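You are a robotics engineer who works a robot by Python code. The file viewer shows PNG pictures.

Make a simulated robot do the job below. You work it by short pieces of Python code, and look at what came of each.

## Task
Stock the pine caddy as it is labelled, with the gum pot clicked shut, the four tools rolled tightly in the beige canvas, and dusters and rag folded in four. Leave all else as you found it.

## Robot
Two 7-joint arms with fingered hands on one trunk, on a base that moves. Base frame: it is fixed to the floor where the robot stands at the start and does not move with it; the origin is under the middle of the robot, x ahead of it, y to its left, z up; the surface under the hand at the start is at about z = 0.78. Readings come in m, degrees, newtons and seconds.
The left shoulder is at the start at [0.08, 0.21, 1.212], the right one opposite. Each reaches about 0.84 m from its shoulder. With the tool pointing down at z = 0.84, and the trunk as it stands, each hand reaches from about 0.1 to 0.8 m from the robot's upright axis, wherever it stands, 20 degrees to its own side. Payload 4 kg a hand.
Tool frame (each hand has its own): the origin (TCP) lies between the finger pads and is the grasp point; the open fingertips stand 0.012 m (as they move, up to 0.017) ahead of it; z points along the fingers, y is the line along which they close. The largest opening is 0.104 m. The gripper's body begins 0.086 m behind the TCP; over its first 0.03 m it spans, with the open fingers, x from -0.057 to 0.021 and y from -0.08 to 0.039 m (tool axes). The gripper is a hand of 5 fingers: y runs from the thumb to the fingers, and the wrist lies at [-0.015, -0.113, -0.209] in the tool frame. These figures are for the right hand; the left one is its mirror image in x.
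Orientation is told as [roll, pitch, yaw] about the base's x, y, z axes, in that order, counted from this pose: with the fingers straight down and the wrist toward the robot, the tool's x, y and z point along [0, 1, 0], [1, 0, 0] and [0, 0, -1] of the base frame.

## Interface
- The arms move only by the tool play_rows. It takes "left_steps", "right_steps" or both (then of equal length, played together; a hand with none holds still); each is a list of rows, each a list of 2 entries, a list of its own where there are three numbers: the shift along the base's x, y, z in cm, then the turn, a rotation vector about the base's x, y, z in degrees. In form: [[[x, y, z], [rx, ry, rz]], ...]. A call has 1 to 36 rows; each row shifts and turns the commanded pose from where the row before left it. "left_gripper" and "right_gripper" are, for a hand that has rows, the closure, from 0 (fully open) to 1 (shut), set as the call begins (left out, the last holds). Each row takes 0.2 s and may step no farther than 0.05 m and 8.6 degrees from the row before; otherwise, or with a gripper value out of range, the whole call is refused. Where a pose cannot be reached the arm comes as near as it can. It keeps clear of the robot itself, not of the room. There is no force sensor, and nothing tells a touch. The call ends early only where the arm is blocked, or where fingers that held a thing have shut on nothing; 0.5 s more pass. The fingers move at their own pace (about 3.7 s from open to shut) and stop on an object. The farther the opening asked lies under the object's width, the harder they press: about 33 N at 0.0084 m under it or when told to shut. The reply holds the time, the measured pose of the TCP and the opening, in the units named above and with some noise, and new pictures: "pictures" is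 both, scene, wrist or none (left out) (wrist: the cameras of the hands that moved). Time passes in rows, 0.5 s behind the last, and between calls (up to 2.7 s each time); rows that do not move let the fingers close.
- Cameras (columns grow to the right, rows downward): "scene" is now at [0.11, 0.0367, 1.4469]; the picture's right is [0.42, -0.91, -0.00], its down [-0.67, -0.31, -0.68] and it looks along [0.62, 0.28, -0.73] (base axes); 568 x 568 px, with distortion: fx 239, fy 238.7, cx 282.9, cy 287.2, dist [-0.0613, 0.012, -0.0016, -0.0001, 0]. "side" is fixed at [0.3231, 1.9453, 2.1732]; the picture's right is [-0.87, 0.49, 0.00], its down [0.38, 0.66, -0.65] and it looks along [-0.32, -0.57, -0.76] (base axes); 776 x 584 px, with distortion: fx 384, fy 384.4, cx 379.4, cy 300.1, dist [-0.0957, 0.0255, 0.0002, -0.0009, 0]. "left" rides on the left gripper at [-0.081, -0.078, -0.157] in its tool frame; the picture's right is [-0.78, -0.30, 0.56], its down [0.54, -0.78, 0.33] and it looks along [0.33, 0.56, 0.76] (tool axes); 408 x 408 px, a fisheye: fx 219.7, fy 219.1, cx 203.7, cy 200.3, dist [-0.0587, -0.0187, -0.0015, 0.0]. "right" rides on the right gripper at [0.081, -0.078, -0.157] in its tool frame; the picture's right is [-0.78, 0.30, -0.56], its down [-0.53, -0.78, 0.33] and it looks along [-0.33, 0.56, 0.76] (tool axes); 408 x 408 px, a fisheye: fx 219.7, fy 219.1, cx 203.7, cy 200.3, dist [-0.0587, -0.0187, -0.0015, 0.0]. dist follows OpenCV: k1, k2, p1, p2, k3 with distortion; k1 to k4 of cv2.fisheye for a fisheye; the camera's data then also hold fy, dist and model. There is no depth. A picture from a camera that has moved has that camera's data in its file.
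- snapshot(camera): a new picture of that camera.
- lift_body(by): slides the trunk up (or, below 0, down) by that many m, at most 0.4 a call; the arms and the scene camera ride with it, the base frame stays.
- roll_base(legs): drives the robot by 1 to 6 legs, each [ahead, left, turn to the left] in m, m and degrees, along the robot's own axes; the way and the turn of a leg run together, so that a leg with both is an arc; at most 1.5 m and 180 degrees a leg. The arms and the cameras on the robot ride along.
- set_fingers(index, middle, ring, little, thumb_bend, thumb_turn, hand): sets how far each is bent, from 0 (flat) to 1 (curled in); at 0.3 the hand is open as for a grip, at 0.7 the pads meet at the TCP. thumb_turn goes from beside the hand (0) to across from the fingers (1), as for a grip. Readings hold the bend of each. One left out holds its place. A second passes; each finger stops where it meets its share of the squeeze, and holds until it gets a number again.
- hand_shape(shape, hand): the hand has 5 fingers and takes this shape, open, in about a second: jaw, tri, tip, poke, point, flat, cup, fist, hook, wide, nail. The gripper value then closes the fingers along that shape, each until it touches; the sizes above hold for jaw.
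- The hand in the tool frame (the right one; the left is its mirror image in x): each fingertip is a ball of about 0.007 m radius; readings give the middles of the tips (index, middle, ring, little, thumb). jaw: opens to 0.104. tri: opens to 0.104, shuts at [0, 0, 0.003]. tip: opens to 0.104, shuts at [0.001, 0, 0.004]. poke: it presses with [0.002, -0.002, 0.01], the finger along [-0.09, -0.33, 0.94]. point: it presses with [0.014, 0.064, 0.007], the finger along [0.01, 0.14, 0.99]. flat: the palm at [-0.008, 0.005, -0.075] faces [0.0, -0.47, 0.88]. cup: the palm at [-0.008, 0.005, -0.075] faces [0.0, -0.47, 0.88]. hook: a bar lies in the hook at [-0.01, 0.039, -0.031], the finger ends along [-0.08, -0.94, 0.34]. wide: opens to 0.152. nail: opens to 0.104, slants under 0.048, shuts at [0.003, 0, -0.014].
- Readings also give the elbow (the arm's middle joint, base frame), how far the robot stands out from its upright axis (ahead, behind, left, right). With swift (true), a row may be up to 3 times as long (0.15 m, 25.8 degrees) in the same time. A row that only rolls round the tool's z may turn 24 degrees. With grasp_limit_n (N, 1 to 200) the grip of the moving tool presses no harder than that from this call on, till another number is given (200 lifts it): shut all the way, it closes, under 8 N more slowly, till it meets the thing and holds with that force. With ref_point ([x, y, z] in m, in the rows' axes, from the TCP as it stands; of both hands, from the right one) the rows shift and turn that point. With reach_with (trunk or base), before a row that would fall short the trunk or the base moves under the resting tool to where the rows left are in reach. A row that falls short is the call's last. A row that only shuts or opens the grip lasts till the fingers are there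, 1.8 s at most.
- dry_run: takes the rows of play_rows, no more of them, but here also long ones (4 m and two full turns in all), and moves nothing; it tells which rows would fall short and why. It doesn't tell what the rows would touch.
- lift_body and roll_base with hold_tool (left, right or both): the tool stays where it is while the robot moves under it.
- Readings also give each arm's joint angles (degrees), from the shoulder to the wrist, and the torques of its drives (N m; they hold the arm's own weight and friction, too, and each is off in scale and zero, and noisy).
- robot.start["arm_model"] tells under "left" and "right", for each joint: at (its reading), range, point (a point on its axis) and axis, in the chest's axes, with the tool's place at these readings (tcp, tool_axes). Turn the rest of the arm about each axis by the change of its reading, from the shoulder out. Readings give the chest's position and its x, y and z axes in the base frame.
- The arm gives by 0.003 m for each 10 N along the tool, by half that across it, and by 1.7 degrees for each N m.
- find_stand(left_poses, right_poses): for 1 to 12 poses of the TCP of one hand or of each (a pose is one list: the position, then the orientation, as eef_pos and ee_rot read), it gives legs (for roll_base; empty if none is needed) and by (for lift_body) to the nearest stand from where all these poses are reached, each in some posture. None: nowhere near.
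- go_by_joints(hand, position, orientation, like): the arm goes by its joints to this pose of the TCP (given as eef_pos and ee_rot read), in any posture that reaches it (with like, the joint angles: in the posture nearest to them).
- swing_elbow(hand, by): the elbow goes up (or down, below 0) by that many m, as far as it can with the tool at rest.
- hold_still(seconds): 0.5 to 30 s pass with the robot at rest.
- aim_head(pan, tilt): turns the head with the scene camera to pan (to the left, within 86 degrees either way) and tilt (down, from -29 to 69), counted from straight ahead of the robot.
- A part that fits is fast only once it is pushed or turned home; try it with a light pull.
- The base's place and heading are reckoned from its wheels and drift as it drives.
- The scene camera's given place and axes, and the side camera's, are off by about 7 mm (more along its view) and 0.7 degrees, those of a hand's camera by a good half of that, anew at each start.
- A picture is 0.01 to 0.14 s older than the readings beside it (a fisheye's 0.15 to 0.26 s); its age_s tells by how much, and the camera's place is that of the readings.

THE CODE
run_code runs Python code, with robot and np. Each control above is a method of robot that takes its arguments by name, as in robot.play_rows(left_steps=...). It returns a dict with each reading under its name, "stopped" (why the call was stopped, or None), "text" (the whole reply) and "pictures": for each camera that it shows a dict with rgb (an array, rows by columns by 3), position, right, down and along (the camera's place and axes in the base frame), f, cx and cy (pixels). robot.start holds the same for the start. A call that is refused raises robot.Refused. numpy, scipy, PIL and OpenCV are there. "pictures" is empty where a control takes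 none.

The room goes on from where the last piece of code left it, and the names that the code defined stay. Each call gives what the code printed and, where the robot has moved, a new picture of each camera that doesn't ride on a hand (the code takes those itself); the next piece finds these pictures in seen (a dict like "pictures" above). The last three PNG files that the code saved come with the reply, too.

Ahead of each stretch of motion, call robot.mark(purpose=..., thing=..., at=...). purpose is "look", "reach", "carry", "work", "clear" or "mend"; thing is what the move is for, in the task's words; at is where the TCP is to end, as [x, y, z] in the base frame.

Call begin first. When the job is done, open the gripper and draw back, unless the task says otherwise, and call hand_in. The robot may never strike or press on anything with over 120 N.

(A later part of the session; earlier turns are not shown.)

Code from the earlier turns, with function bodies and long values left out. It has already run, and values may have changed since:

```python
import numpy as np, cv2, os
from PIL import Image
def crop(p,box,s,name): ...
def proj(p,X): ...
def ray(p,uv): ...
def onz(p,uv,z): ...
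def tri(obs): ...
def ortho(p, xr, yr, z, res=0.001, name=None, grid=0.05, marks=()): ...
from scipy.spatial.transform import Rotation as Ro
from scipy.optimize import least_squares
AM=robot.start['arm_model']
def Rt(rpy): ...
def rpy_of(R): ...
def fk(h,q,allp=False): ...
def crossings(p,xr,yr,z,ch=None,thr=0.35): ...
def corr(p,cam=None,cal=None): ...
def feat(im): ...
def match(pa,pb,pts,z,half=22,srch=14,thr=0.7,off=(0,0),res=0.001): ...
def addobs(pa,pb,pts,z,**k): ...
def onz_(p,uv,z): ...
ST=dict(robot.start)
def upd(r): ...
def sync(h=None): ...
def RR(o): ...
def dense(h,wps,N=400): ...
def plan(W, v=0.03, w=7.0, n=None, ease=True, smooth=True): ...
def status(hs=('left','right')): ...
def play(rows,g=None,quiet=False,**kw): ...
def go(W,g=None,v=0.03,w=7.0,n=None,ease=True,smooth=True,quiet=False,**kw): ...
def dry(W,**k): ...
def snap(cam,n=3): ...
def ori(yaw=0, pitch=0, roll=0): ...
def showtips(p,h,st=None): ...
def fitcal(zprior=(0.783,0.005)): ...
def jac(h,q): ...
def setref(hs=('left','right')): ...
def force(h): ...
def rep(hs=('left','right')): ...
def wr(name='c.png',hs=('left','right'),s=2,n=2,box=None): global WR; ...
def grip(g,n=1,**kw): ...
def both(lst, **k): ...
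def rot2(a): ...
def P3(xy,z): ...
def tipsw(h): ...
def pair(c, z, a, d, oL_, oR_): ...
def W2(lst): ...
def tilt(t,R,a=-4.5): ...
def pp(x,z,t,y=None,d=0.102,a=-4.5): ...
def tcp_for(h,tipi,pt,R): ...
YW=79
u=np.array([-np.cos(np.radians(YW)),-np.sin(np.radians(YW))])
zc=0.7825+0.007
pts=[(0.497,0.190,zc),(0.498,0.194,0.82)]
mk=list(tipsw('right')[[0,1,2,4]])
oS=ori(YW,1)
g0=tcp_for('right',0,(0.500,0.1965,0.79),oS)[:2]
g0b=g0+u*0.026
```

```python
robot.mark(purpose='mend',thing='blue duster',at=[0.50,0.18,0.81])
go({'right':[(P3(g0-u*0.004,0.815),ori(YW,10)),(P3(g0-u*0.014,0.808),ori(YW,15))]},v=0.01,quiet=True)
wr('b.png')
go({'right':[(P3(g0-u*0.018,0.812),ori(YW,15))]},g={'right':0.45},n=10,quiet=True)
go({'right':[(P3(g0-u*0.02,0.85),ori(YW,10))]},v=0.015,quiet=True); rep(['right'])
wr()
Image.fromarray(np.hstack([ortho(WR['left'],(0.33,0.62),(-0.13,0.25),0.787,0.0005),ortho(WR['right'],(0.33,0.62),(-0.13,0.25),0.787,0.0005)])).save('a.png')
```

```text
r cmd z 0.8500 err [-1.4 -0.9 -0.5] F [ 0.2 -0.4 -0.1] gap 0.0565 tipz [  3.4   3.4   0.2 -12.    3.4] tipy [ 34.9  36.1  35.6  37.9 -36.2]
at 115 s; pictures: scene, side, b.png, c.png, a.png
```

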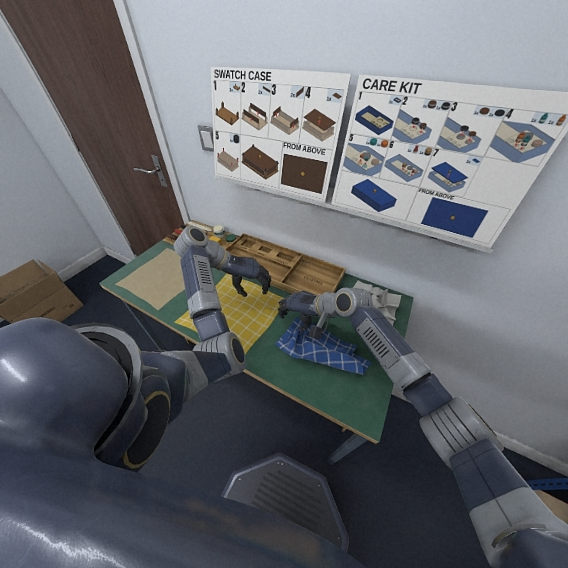

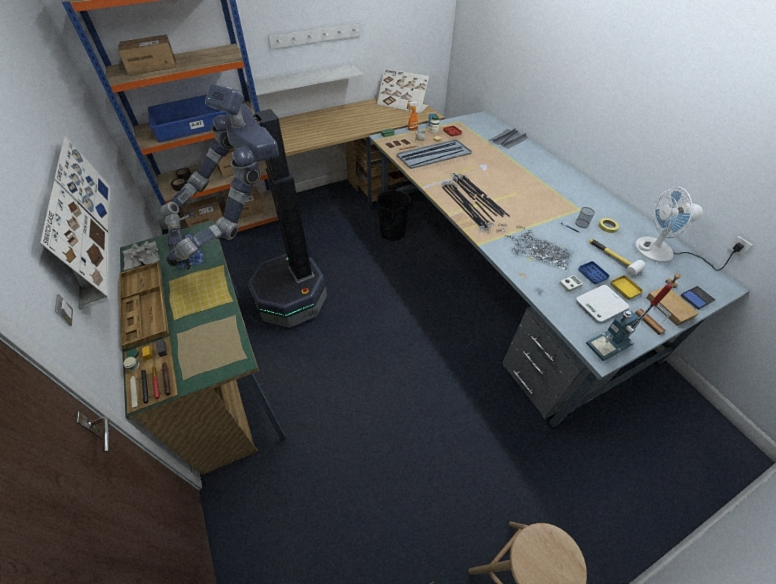

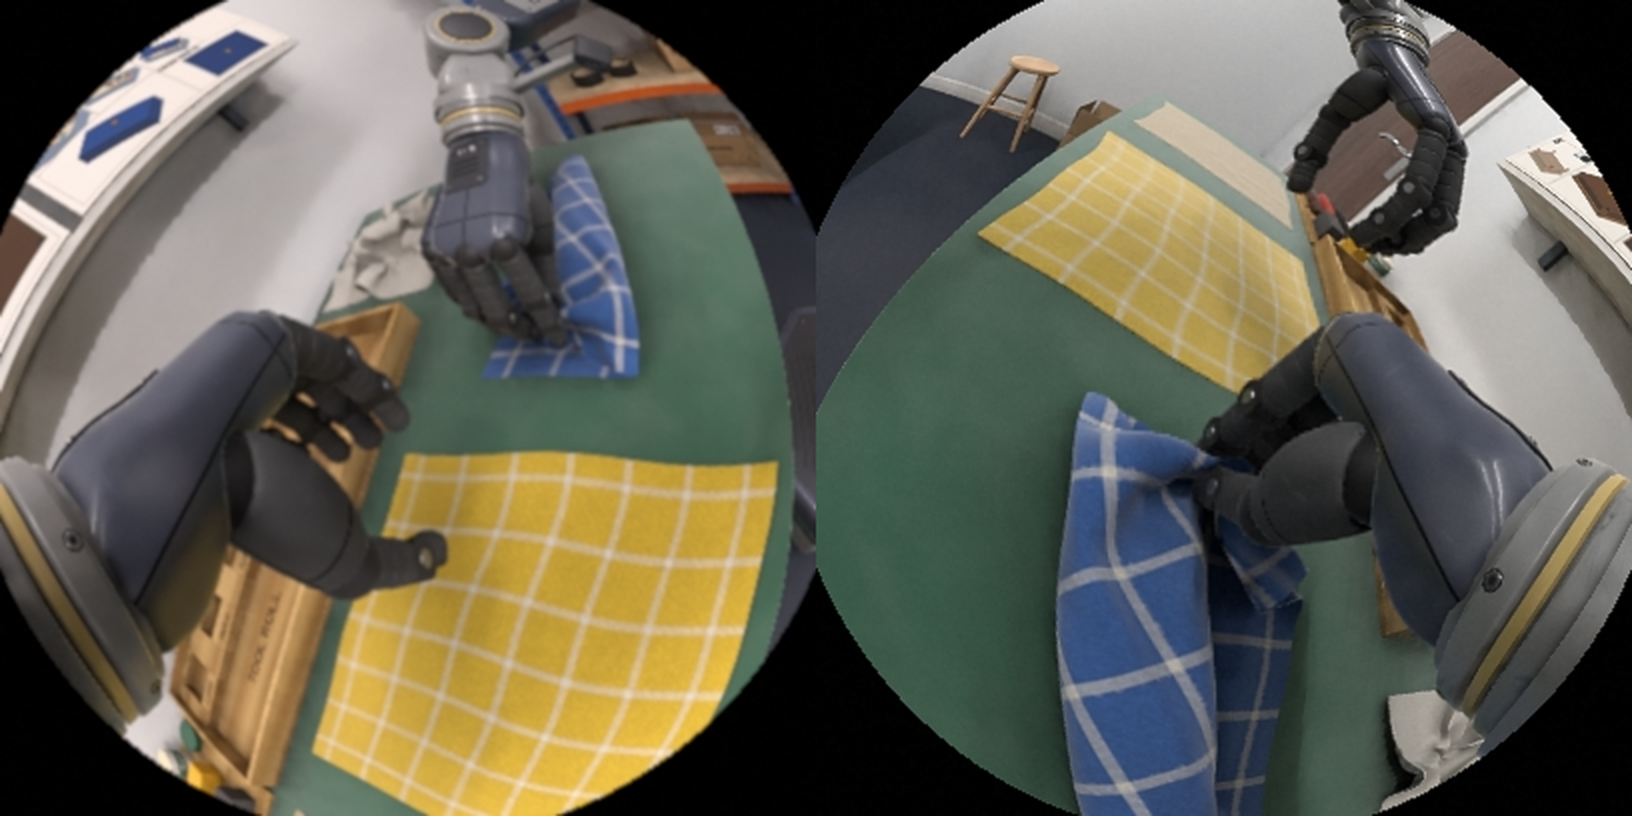

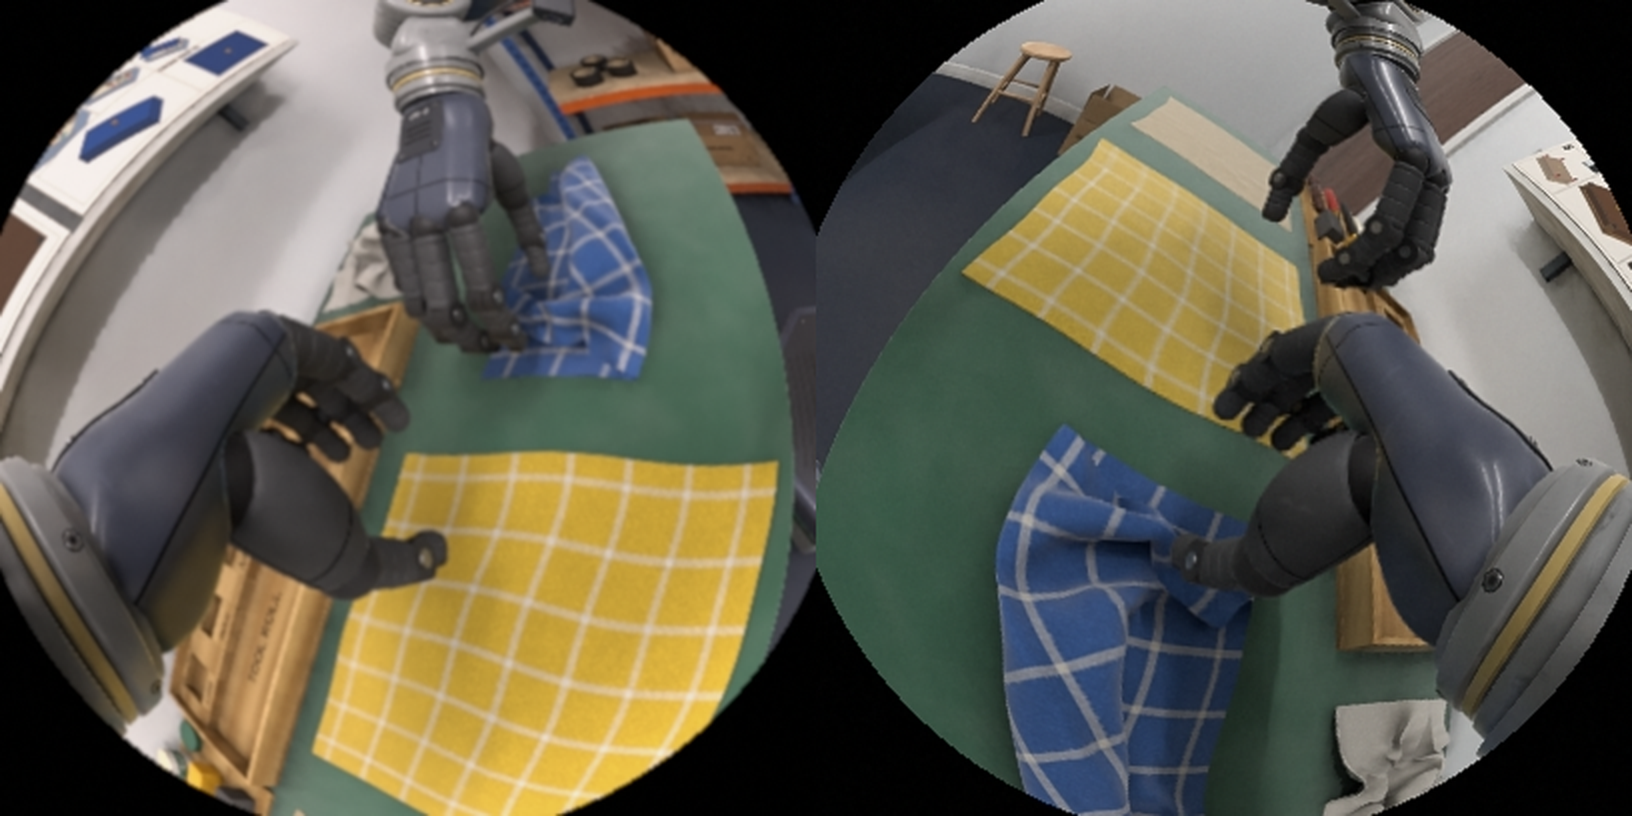

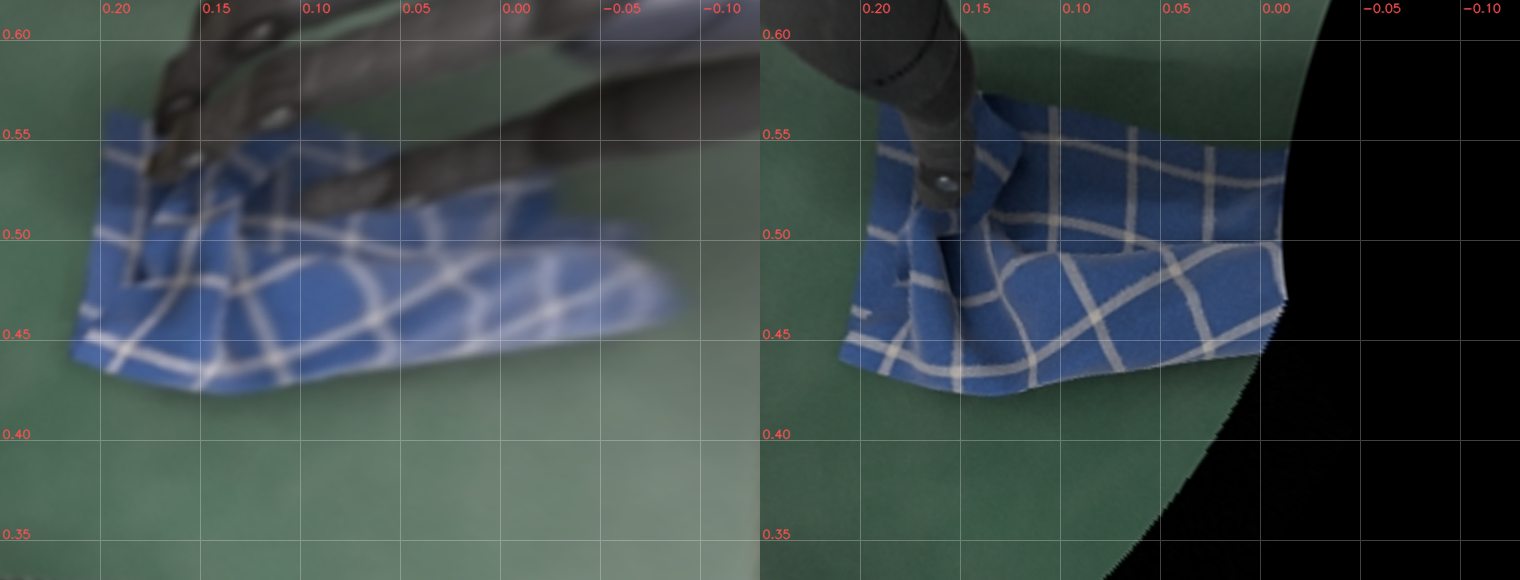

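```python
def ik(h,p,R,chest,q0=None,tries=6,seed=0):
    rng=np.random.default_rng(seed); rg=np.array(AM[h]['range']); best=None
    pc=np.asarray(p)-np.asarray(chest)
    for k in range(tries):
        x0=np.array(q0 if (q0 is not None and k==0) else (ST[h+'_joint angles'] if k==0 else rng.uniform(rg[:,0]*0.6,rg[:,1]*0.6)),float)
        x0=np.clip(x0,rg[:,0]+3,rg[:,1]-3)
        def f(q):
            P_,R_=fk(h,q); return np.concatenate([(P_-pc)*100,Ro.from_matrix(R_@R.T).as_rotvec()*20,(q-x0)*2e-4])
        s=least_squares(f,x0,bounds=(rg[:,0]+2,rg[:,1]-2),max_nfev=60)
        e=np.linalg.norm(s.fun[:6])
        if best is None or e<best[0]: best=(e,s.x)
        if e<0.02: break
    return round(best[0],2),np.round(best[1])
def pose6(p,R): return [float(v) for v in list(p)+list(rpy_of(R))]
RP=[pose6((0.54,-0.15,0.79),ori(85,55)),pose6((0.83,0.2,0.93),ori(0,55)),pose6((0.70,0.21,0.82),ori(0,45)),pose6((0.62,-0.13,1.05),ori(5,30)),pose6((0.62,-0.13,0.79),ori(5,2)),pose6((0.385,0.30,0.79),ori(0,2)),pose6((0.68,-0.09,0.79),ori(45,2)),pose6((0.66,0.2,1.05),ori(0,55))]
LP=[pose6((0.63,0.09,1.05),ori(-15,30)),pose6((0.63,0.09,0.79),ori(-15,2)),pose6((0.40,0.52,0.79),ori(-10,2)),pose6((0.68,0.04,0.79),ori(-45,2)),pose6((0.47,0.09,0.92),ori(-15,20))]
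print(robot.find_stand(left_poses=LP,right_poses=RP)['text'])
for ch in [(0.06,0.15,1.212),(0.08,0.12,1.17)]:
    print(ch)
    for h,L in [('right',RP),('left',LP)]:
        for p in L: print(h,np.round(p,2),ik(h,p[:3],Rt(p[3:]),ch,tries=2))
sc=snap('scene',4); ortho(sc,(0.28,0.9),(-0.2,0.35),0.781,0.0006,'a.png')
```

```text
legs: [[0.075, 0.075, 0.0]]
by: -0.3
(0.06, 0.15, 1.212)
right [  0.54  -0.15   0.79   0.   -55.    85.  ] (np.float64(3.32), array([  40.,   51.,    2.,    4.,   67., -113., -131.]))
right [  0.83   0.2    0.93   0.   -55.     0.  ] (np.float64(0.0), array([-40.,  56.,  56.,  25.,  -3.,  27., -41.]))
right [  0.7    0.21   0.82   0.   -45.     0.  ] (np.float64(0.0), array([-37.,  28.,  -0.,  48., -94., -37., 102.]))
right [  0.62  -0.13   1.05   0.   -30.     5.  ] (np.float64(0.0), array([ 38.,  28., -22., 112.,  27., -72.,  -9.]))
right [ 0.62 -0.13  0.79  0.   -2.    5.  ] (np.float64(0.0), array([ 38.,  22., -32.,  80.,  20., -61., -12.]))
right [ 0.38  0.3   0.79  0.   -2.    0.  ] (np.float64(0.0), array([-31.,  27., -56.,  82., -17., -93.,  83.]))
right [ 0.68 -0.09  0.79  0.   -2.   45.  ] (np.float64(0.0), array([ 24.,  43., -21.,  49.,  47., -68., -61.]))
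right [  0.66   0.2    1.05   0.   -55.     0.  ] (np.float64(0.0), array([ -6.,  34., -51.,  89., -54., -62.,  68.]))
left [  0.63   0.09   1.05  -0.   -30.   -15.  ] (np.float64(0.0), array([-39.,  35.,   6.,  98., -20., -67.,  12.]))
left [  0.63   0.09   0.79   0.    -2.   -15.  ] (np.float64(0.0), array([-39.,  33.,  15.,  63., -16., -57.,  13.]))
left [  0.4    0.52   0.79   0.    -2.   -10.  ] (np.float64(0.0), array([ 22.,  -6.,  29., 106.,  36., -81., -60.]))
left [ 6.8e-01  4.0e-02  7.9e-01 -0.0e+00 -2.0e+00 -4.5e+01] (np.float64(0.0), array([-31.,  51.,  18.,  34.,   6., -49., -32.]))
left [  0.47   0.09   0.92   0.   -20.   -15.  ] (np.float64(0.0), array([-38.,   7., -15., 113., -31., -73.,  35.]))
(0.08, 0.12, 1.17)
right [  0.54  -0.15   0.79   0.   -55.    85.  ] (np.float64(0.02), array([  44.,   54.,  -94.,    9.,  162., -113., -129.]))
right [  0.83   0.2    0.93   0.   -55.     0.  ] (np.float64(0.0), array([-25.,  50., -21.,  36., -83., -38., 101.]))
right [  0.7    0.21   0.82   0.   -45.     0.  ] (np.float64(0.0), array([-21.,  32., -40.,  56., -65., -53.,  93.]))
right [  0.62  -0.13   1.05   0.   -30.     5.  ] (np.float64(0.0), array([ 35.,  34., -23., 119.,  24., -81.,   0.]))
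right [ 0.62 -0.13  0.79  0.   -2.    5.  ] (np.float64(0.0), array([ 35.,  20., -31.,  91.,  15., -70.,  -7.]))
right [ 0.38  0.3   0.79  0.   -2.    0.  ] (np.float64(0.0), array([ -42.,   32.,  -47.,   82.,  -16., -101.,   82.]))
right [ 0.68 -0.09  0.79  0.   -2.   45.  ] (np.float64(0.0), array([ 28.,  40., -29.,  63.,  47., -72., -49.]))
right [  0.66   0.2    1.05   0.   -55.     0.  ] (np.float64(0.0), array([-15.,  38., -44.,  90., -52., -69.,  62.]))
left [  0.63   0.09   1.05  -0.   -30.   -15.  ] (np.float64(0.0), array([-40.,  38.,  11., 106., -18., -77.,   5.]))
left [  0.63   0.09   0.79   0.    -2.   -15.  ] (np.float64(0.0), array([-37.,  29.,  13.,  77., -12., -67.,   9.]))
left [  0.4    0.52   0.79   0.    -2.   -10.  ] (np.float64(0.0), array([ 23.,   1.,  38., 110.,  36., -95., -63.]))
left [ 6.8e-01  4.0e-02  7.9e-01 -0.0e+00 -2.0e+00 -4.5e+01] (np.float64(0.0), array([-32.,  44.,  18.,  53.,   7., -62., -31.]))
left [  0.47   0.09   0.92   0.   -20.   -15.  ] (np.float64(0.0), array([-37.,   6., -15., 124., -29., -81.,  29.]))
at 115 s; pictures: scene, side, a.png
```

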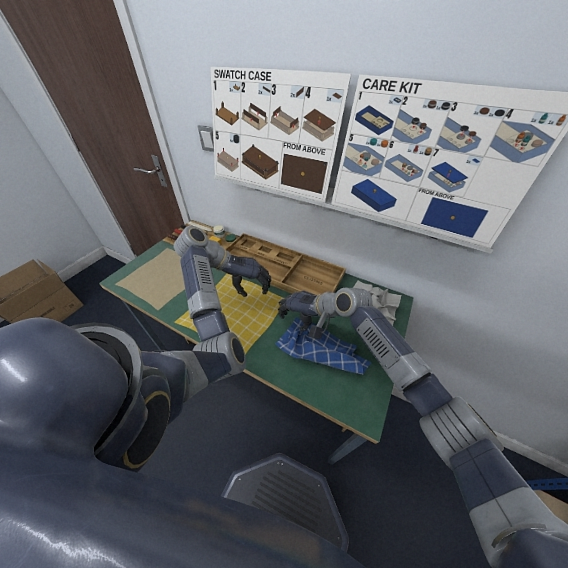

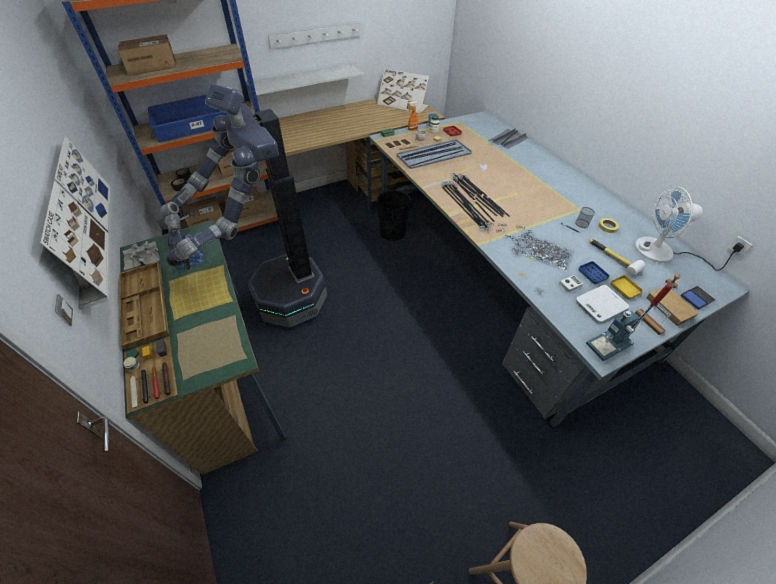

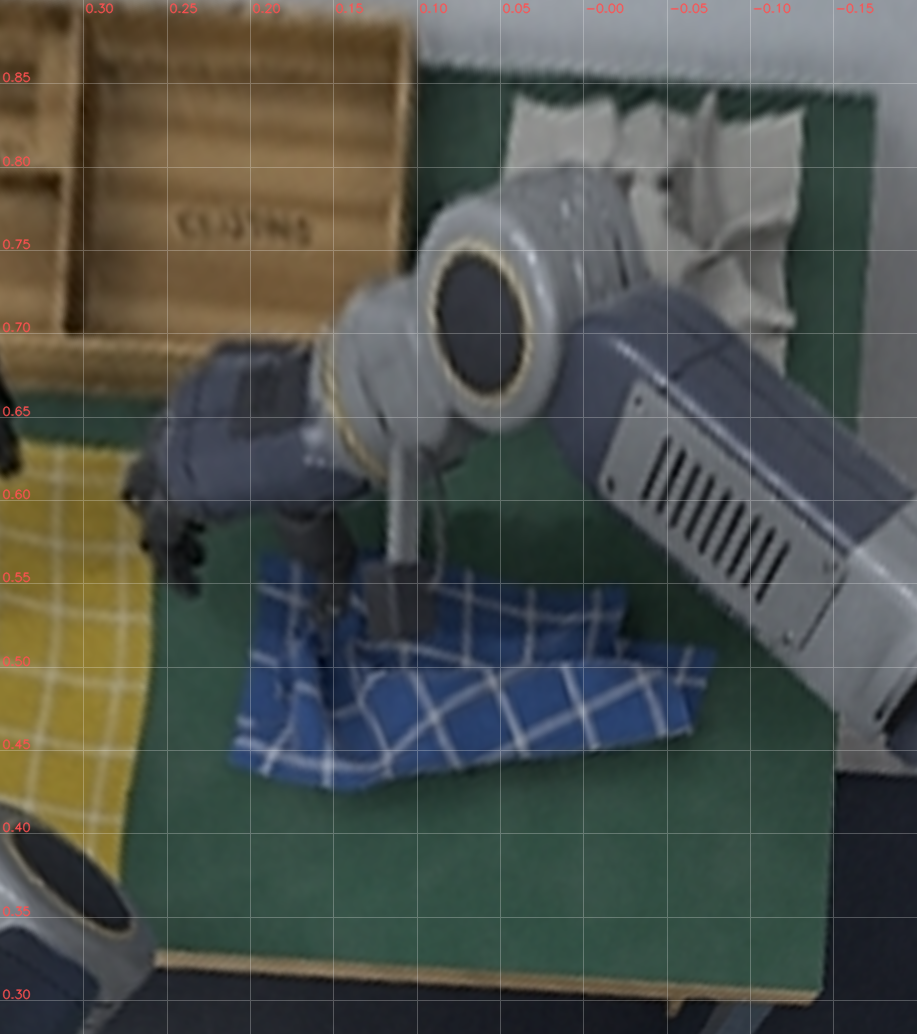

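```python
for ch in [(0.07,0.10,1.212),(0.07,0.10,1.15)]:
    for p,R in [((0.44,-0.15,0.785),ori(80,45)),((0.83,0.2,0.93),ori(-8,50)),((0.70,0.21,0.82),ori(-8,40))]:
        e,q=ik('right',p,R,ch,tries=3); print(ch,p,e,q,np.round(fk('right',q,True)[2][3]+ch,2))
REFSC=snap('scene',6)
robot.mark(purpose='mend',thing='blue duster',at=[0.57,0.28,0.85])
r=upd(robot.roll_base(legs=[[0.07,0.10,0]])); print(r['text']); sync()
r=upd(robot.aim_head(pan=-5,tilt=55))
sc=snap('scene',5); Image.fromarray(np.hstack([ortho(REFSC,(0.28,0.9),(-0.2,0.35),0.781,0.0007),ortho(sc,(0.28,0.9),(-0.2,0.35),0.781,0.0007)])).save('a.png')
```

```text
(0.07, 0.1, 1.212) (0.44, -0.15, 0.785) 0.0 [  64.   22.  -32.   52.   85. -113. -114.] [ 0.18 -0.2   0.93]
(0.07, 0.1, 1.212) (0.83, 0.2, 0.93) 0.46 [-34.  66. -45.   4. -63. -47. 117.] [0.38 0.03 1.08]
(0.07, 0.1, 1.212) (0.7, 0.21, 0.82) 0.0 [-33.  43. -39.  34. -58. -60. 103.] [ 0.32 -0.02  0.98]
(0.07, 0.1, 1.15) (0.44, -0.15, 0.785) 0.0 [  73.   23.  -43.   66.   94. -113. -101.] [ 0.17 -0.21  0.87]
(0.07, 0.1, 1.15) (0.83, 0.2, 0.93) 0.0 [-29.  65. -43.  21. -55. -51.  99.] [0.39 0.01 1.01]
(0.07, 0.1, 1.15) (0.7, 0.21, 0.82) 0.0 [-30.  42. -34.  48. -56. -63.  89.] [ 0.32 -0.03  0.92]
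time_s: 116.5
left_eef_pos: [0.5857, 0.4219, 0.9005]
left_ee_rot: [0.0, -10.1, -59.5]
left_finger_gap: 0.0468
left_shape: jaw
left_bend: [0.52, 0.52, 0.52, 0.52, 0.52, 1.0]
left_fingertips: [[-0.0058, 0.0313, 0.0036], [0.0109, 0.0306, 0.0043], [0.0284, 0.0312, -0.0002], [0.0415, 0.033, -0.0125], [0.0002, -0.0316, 0.0027]]
left_joint angles: [15.9, 41.6, 29.1, 71.8, 30.5, -113.1, -85.9]
left_joint torques: [-0.59, 11.88, -0.52, 5.19, 0.96, 0.05, 0.03]
left_elbow: [0.329, 0.353, 0.975]
right_eef_pos: [0.5695, 0.2815, 0.8497]
right_ee_rot: [0.1, -10.2, 79.3]
right_finger_gap: 0.0565
right_shape: jaw
right_bend: [0.48, 0.48, 0.48, 0.48, 0.49, 1.0]
right_fingertips: [[0.0058, 0.0349, 0.0034], [-0.0112, 0.0361, 0.0034], [-0.0272, 0.0356, 0.0002], [-0.0429, 0.0379, -0.012], [-0.0002, -0.0362, 0.0034]]
right_joint angles: [-4.6, 49.7, -55.6, 59.4, 65.9, -52.1, -37.9]
right_joint torques: [0.46, 12.68, 3.58, 4.98, 0.47, 0.75, -0.01]
right_elbow: [0.372, -0.107, 1.009]
trunk travel left (down, up): [-0.587, 0.253]
robot x, y, heading: [0.0681, 0.1024, 0.4]
stands out: [0.58, 0.27, 0.52, 0.28]
chest position: [0.0726, 0.1015, 1.2114]
chest axes: [[1.0, 0.0054, -0.0029], [-0.0054, 1.0, -0.001], [0.0029, 0.001, 1.0]]
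head pan, tilt: [24.7, 47.0]
at 118 s; pictures: scene, side, a.png
```

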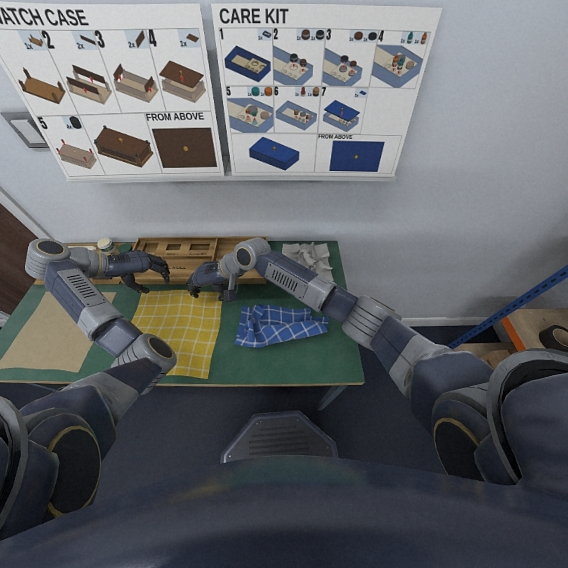

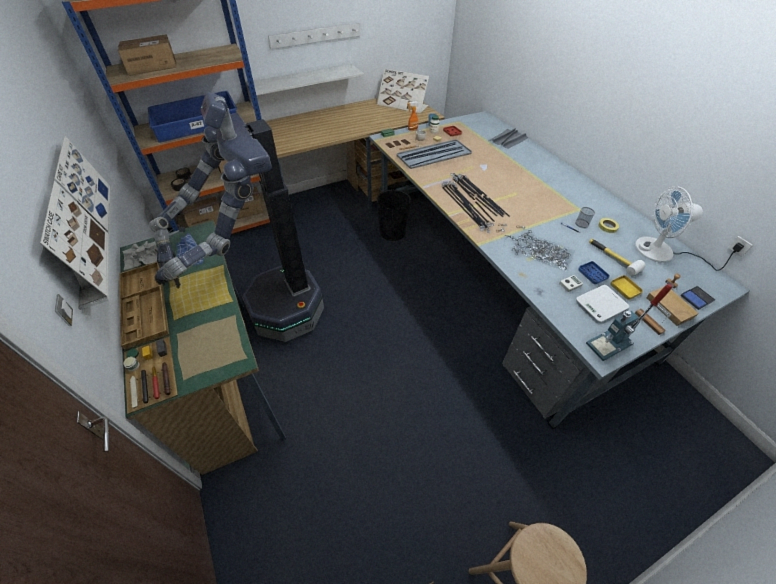

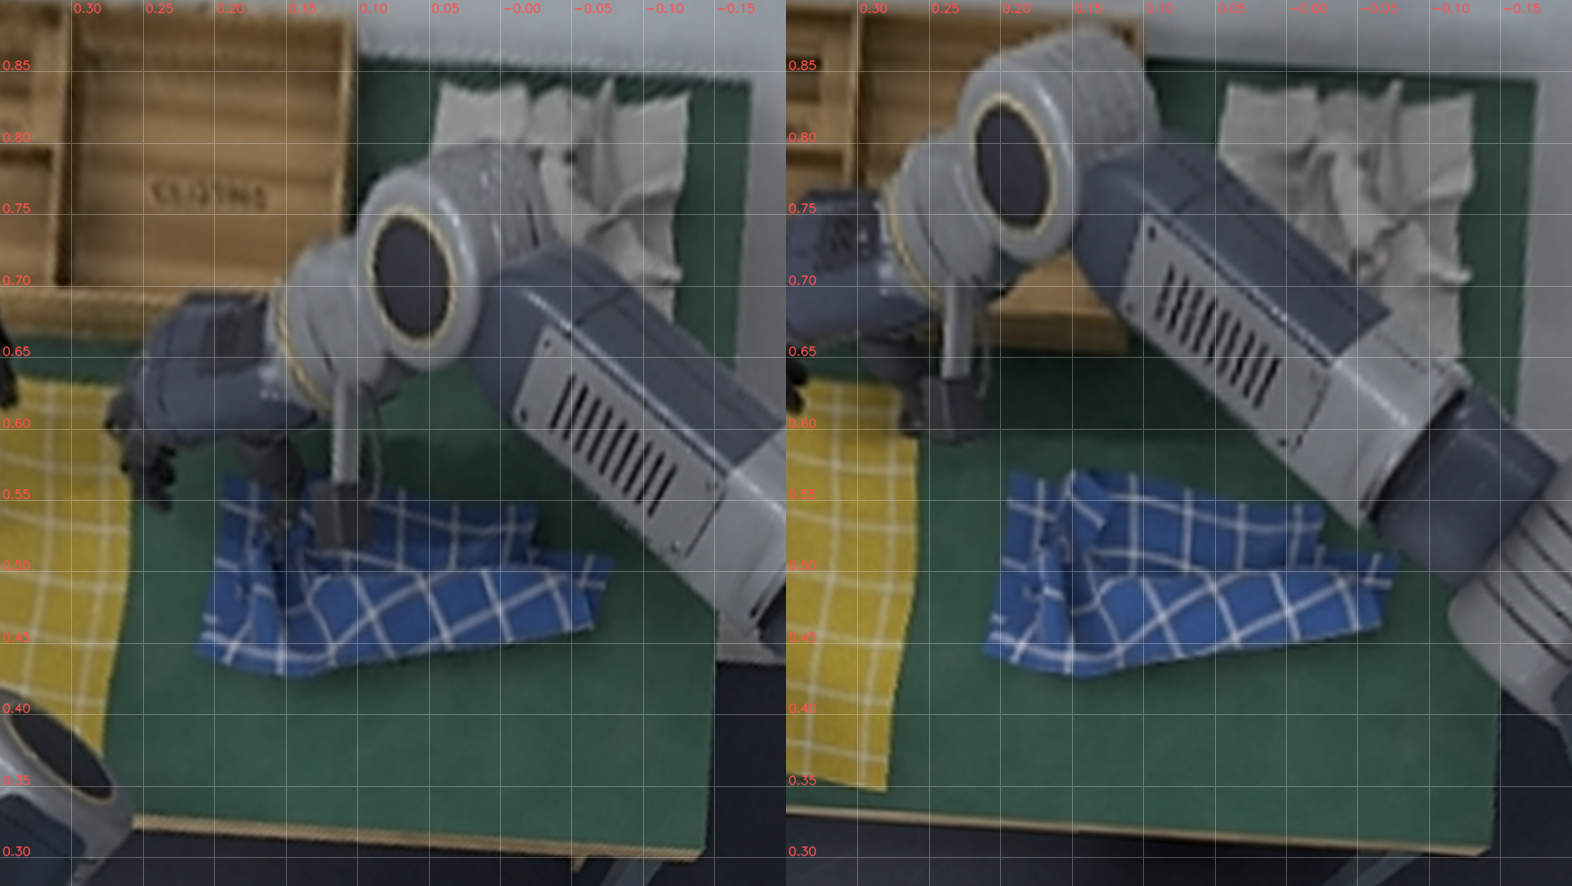

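```python
gR=np.array([0.527,0.016]); oR=ori(82,2)
robot.mark(purpose='mend',thing='blue duster',at=[*gR,0.79])
go({'right':[(np.array([0.545,0.10,0.86]),ori(81,5)),(P3(gR,0.83),oR)],'left':[(np.array([0.57,0.31,0.89]),ori(-45,6)),(np.array([0.55,0.20,0.86]),ori(-30,2))]},g={'left':0.55,'right':0.55},v=0.03)
wr(n=4)
mk=list(tipsw('right')[[0,1,2,4]])
Image.fromarray(np.hstack([ortho(WR['left'],(0.40,0.62),(-0.1,0.23),0.788,0.0004,marks=mk),ortho(WR['right'],(0.40,0.62),(-0.1,0.23),0.788,0.0004,marks=mk)])).save('a.png')
crop(WR['left'],(190,130,330,270),7,'b.png')
```

```text
right pos [0.5279, 0.0159, 0.8297] rot [0.2, -2.1, 82.1] gap 0.0472 err mm [ 0.9 -0.1 -0.3] q [41.5, 34.9, -62.8, 85.4, 64.4, -80.3, -58.2] tq [-0.51, 8.76, 3.39, 4.58, 0.79, 0.52, -0.08]
left pos [0.5505, 0.2005, 0.86] rot [0.3, -2.1, -30.0] gap 0.0468 err mm [0.5 0.5 0. ] q [-25.0, 13.1, 20.4, 104.0, 11.9, -80.6, -24.9] tq [0.16, 7.01, 0.01, 5.57, 0.46, 0.92, -0.07]
at 121 s; pictures: scene, side, c.png, a.png, b.png
```

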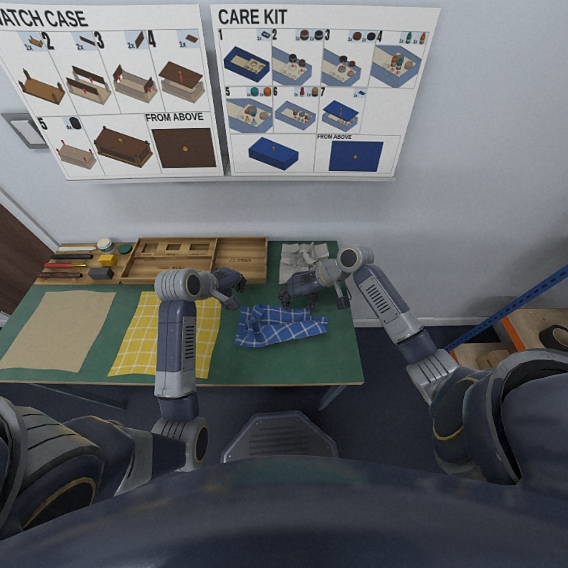

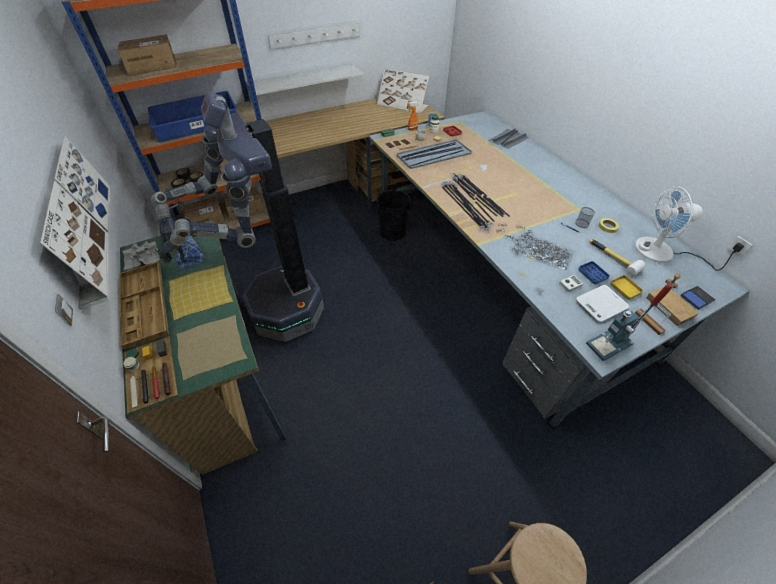

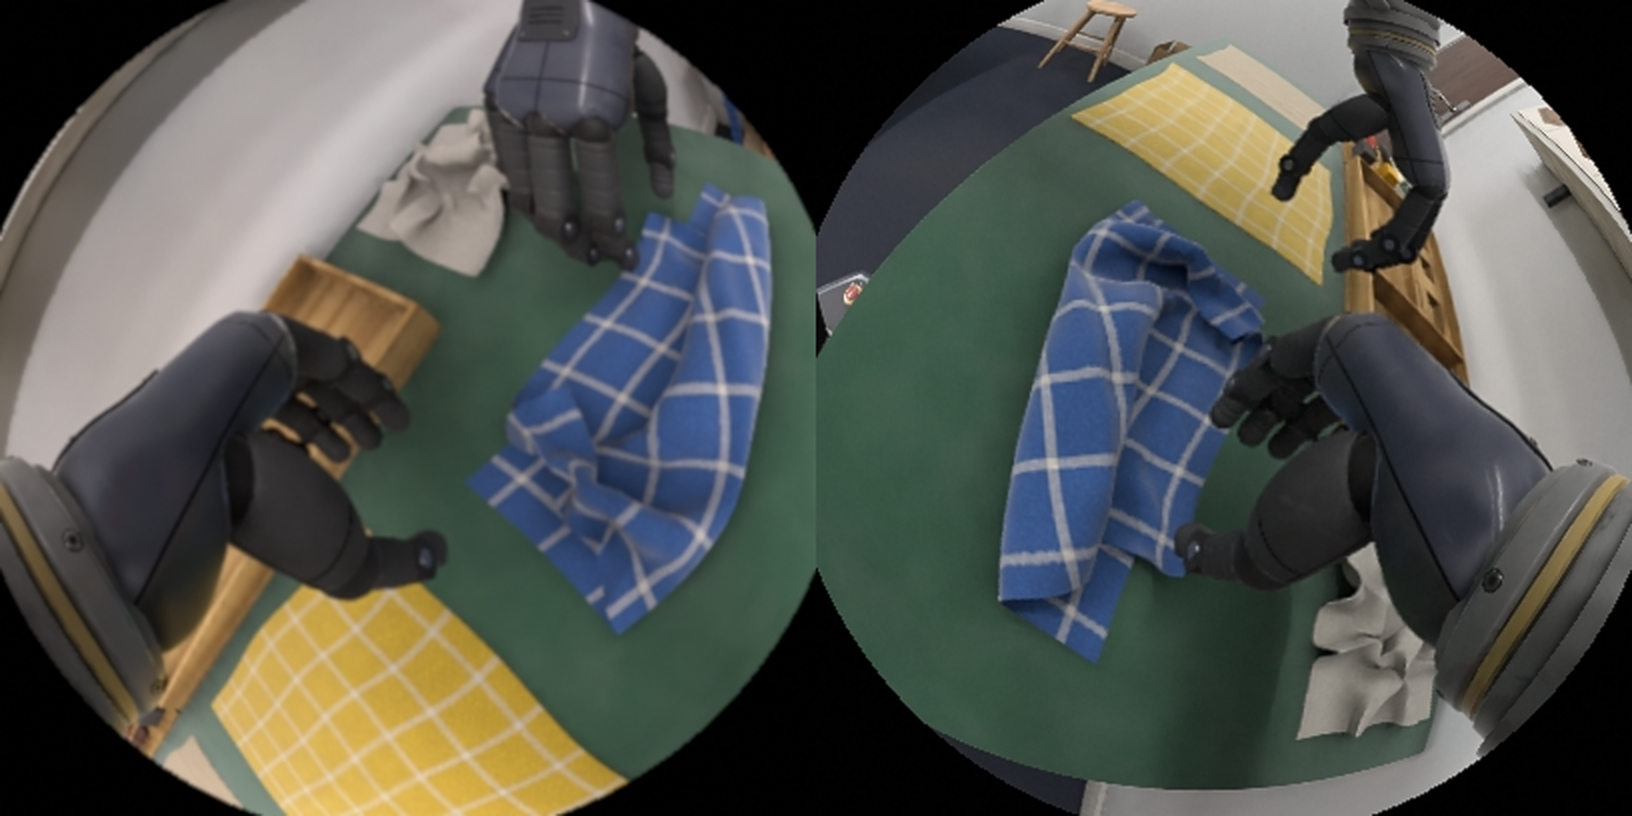

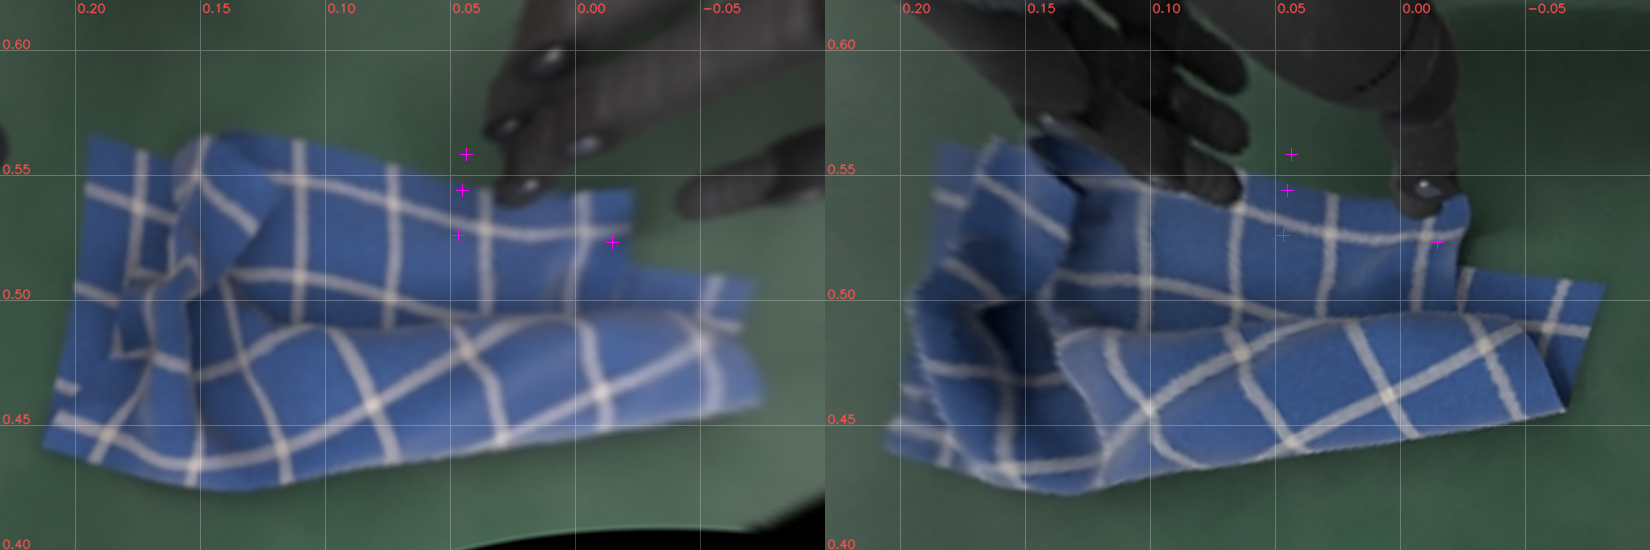

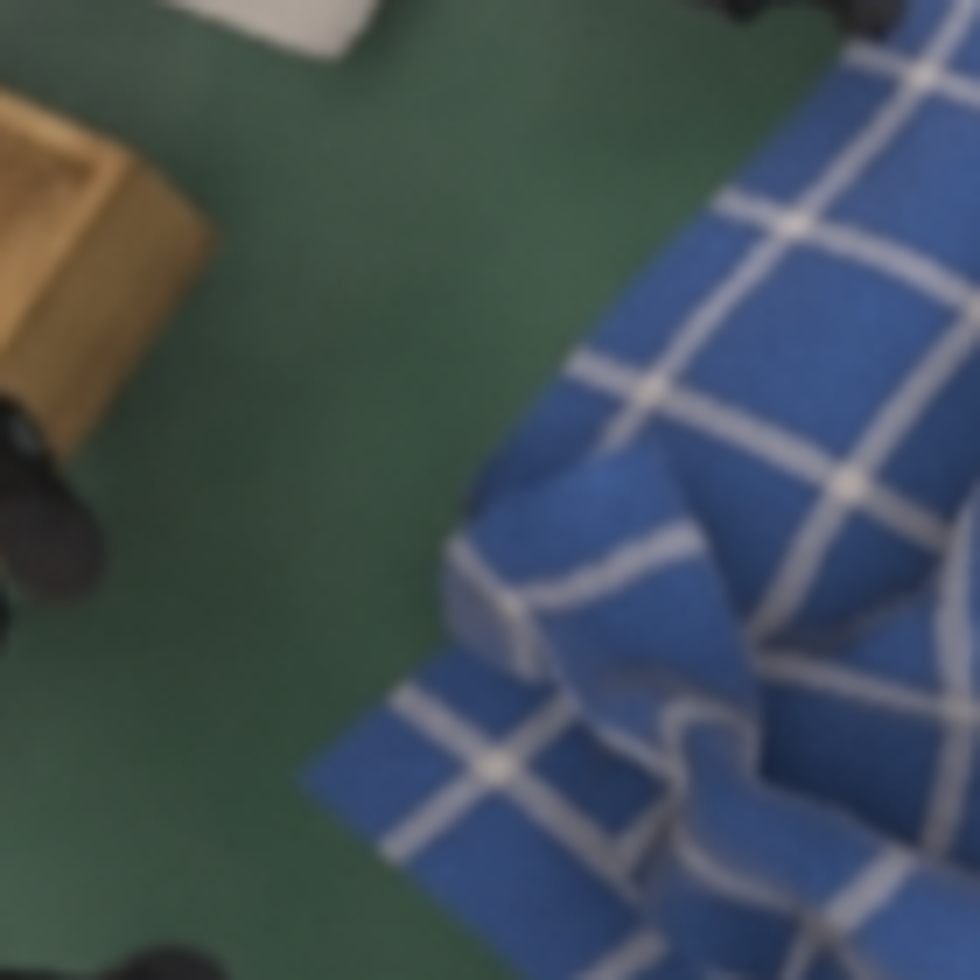

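```python
gR=np.array([0.523,0.018])
oL=ori(-30,18)
go({'right':[(P3(gR,0.805),oR)]},v=0.012,quiet=True); setref()
go({'right':[(P3(gR,0.7895),oR)]},v=0.006,quiet=True); rep(['right'])
grip({'right':1},1); rep(['right'])
pts=[(0.540,0.122,0.83),(0.540,0.116,0.797),(0.543,0.15,0.7925),(0.546,0.175,0.7895),(0.548,0.19,0.7895),(0.548,0.195,0.82)]
W={'left':[(tcp_for('left',4,p,oL),oL) for p in pts]}
dry(W)
```

```text
r cmd z 0.7895 err [0.5 0.1 4.3] F [-0.3 -1.4  9.5] gap 0.0475 tipz [  3.9   3.8   0.5 -11.9   3.3] tipy [ 30.4  31.   31.5  32.4 -31.3]
r cmd z 0.7895 err [ 1.  -1.3  2.9] F [-0.4 -3.3  7.9] gap 0.0 tipz [  2.3   1.9   0.  -11.7   1.4] tipy [ -1.6  -3.8  -0.6   1.9 -16.3]
every row is in reach
left fingertips at the last pose, as now bent (base frame): [[0.597, 0.16, 0.838], [0.605, 0.175, 0.838], [0.613, 0.19, 0.842], [0.618, 0.203, 0.854], [0.548, 0.195, 0.819]]
at 126 s; pictures: scene, side
```

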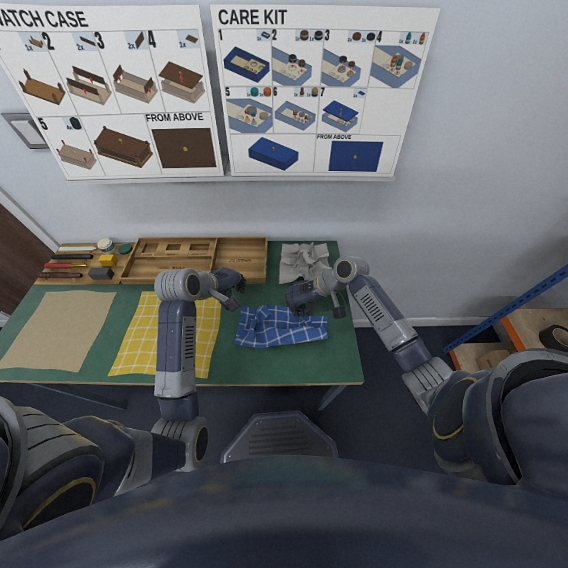

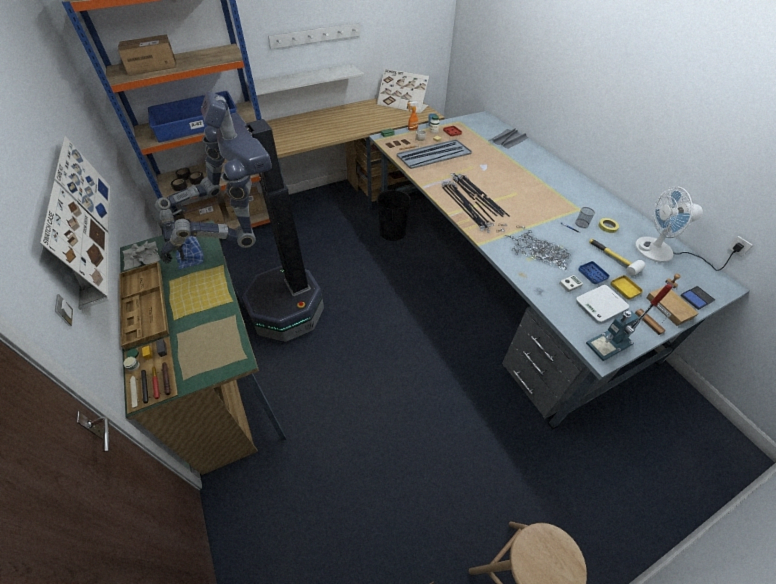

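```python
oL=ori(-8,16)
W={'left':[(tcp_for('left',4,p,oL),oL) for p in pts]}
dry(W)
go({'left':W['left'][:1]},v=0.02,quiet=True)
go({'left':W['left'][1:]},v=0.009,ease=False,quiet=True)
wr(n=4)
Image.fromarray(np.hstack([ortho(WR['left'],(0.40,0.62),(-0.1,0.23),0.788,0.0004),ortho(WR['right'],(0.40,0.62),(-0.1,0.23),0.788,0.0004)])).save('a.png')
```

```text
every row is in reach
left fingertips at the last pose, as now bent (base frame): [[0.607, 0.181, 0.836], [0.61, 0.198, 0.836], [0.611, 0.215, 0.84], [0.612, 0.229, 0.852], [0.548, 0.195, 0.819]]
at 131 s; pictures: scene, side, c.png, a.png
```

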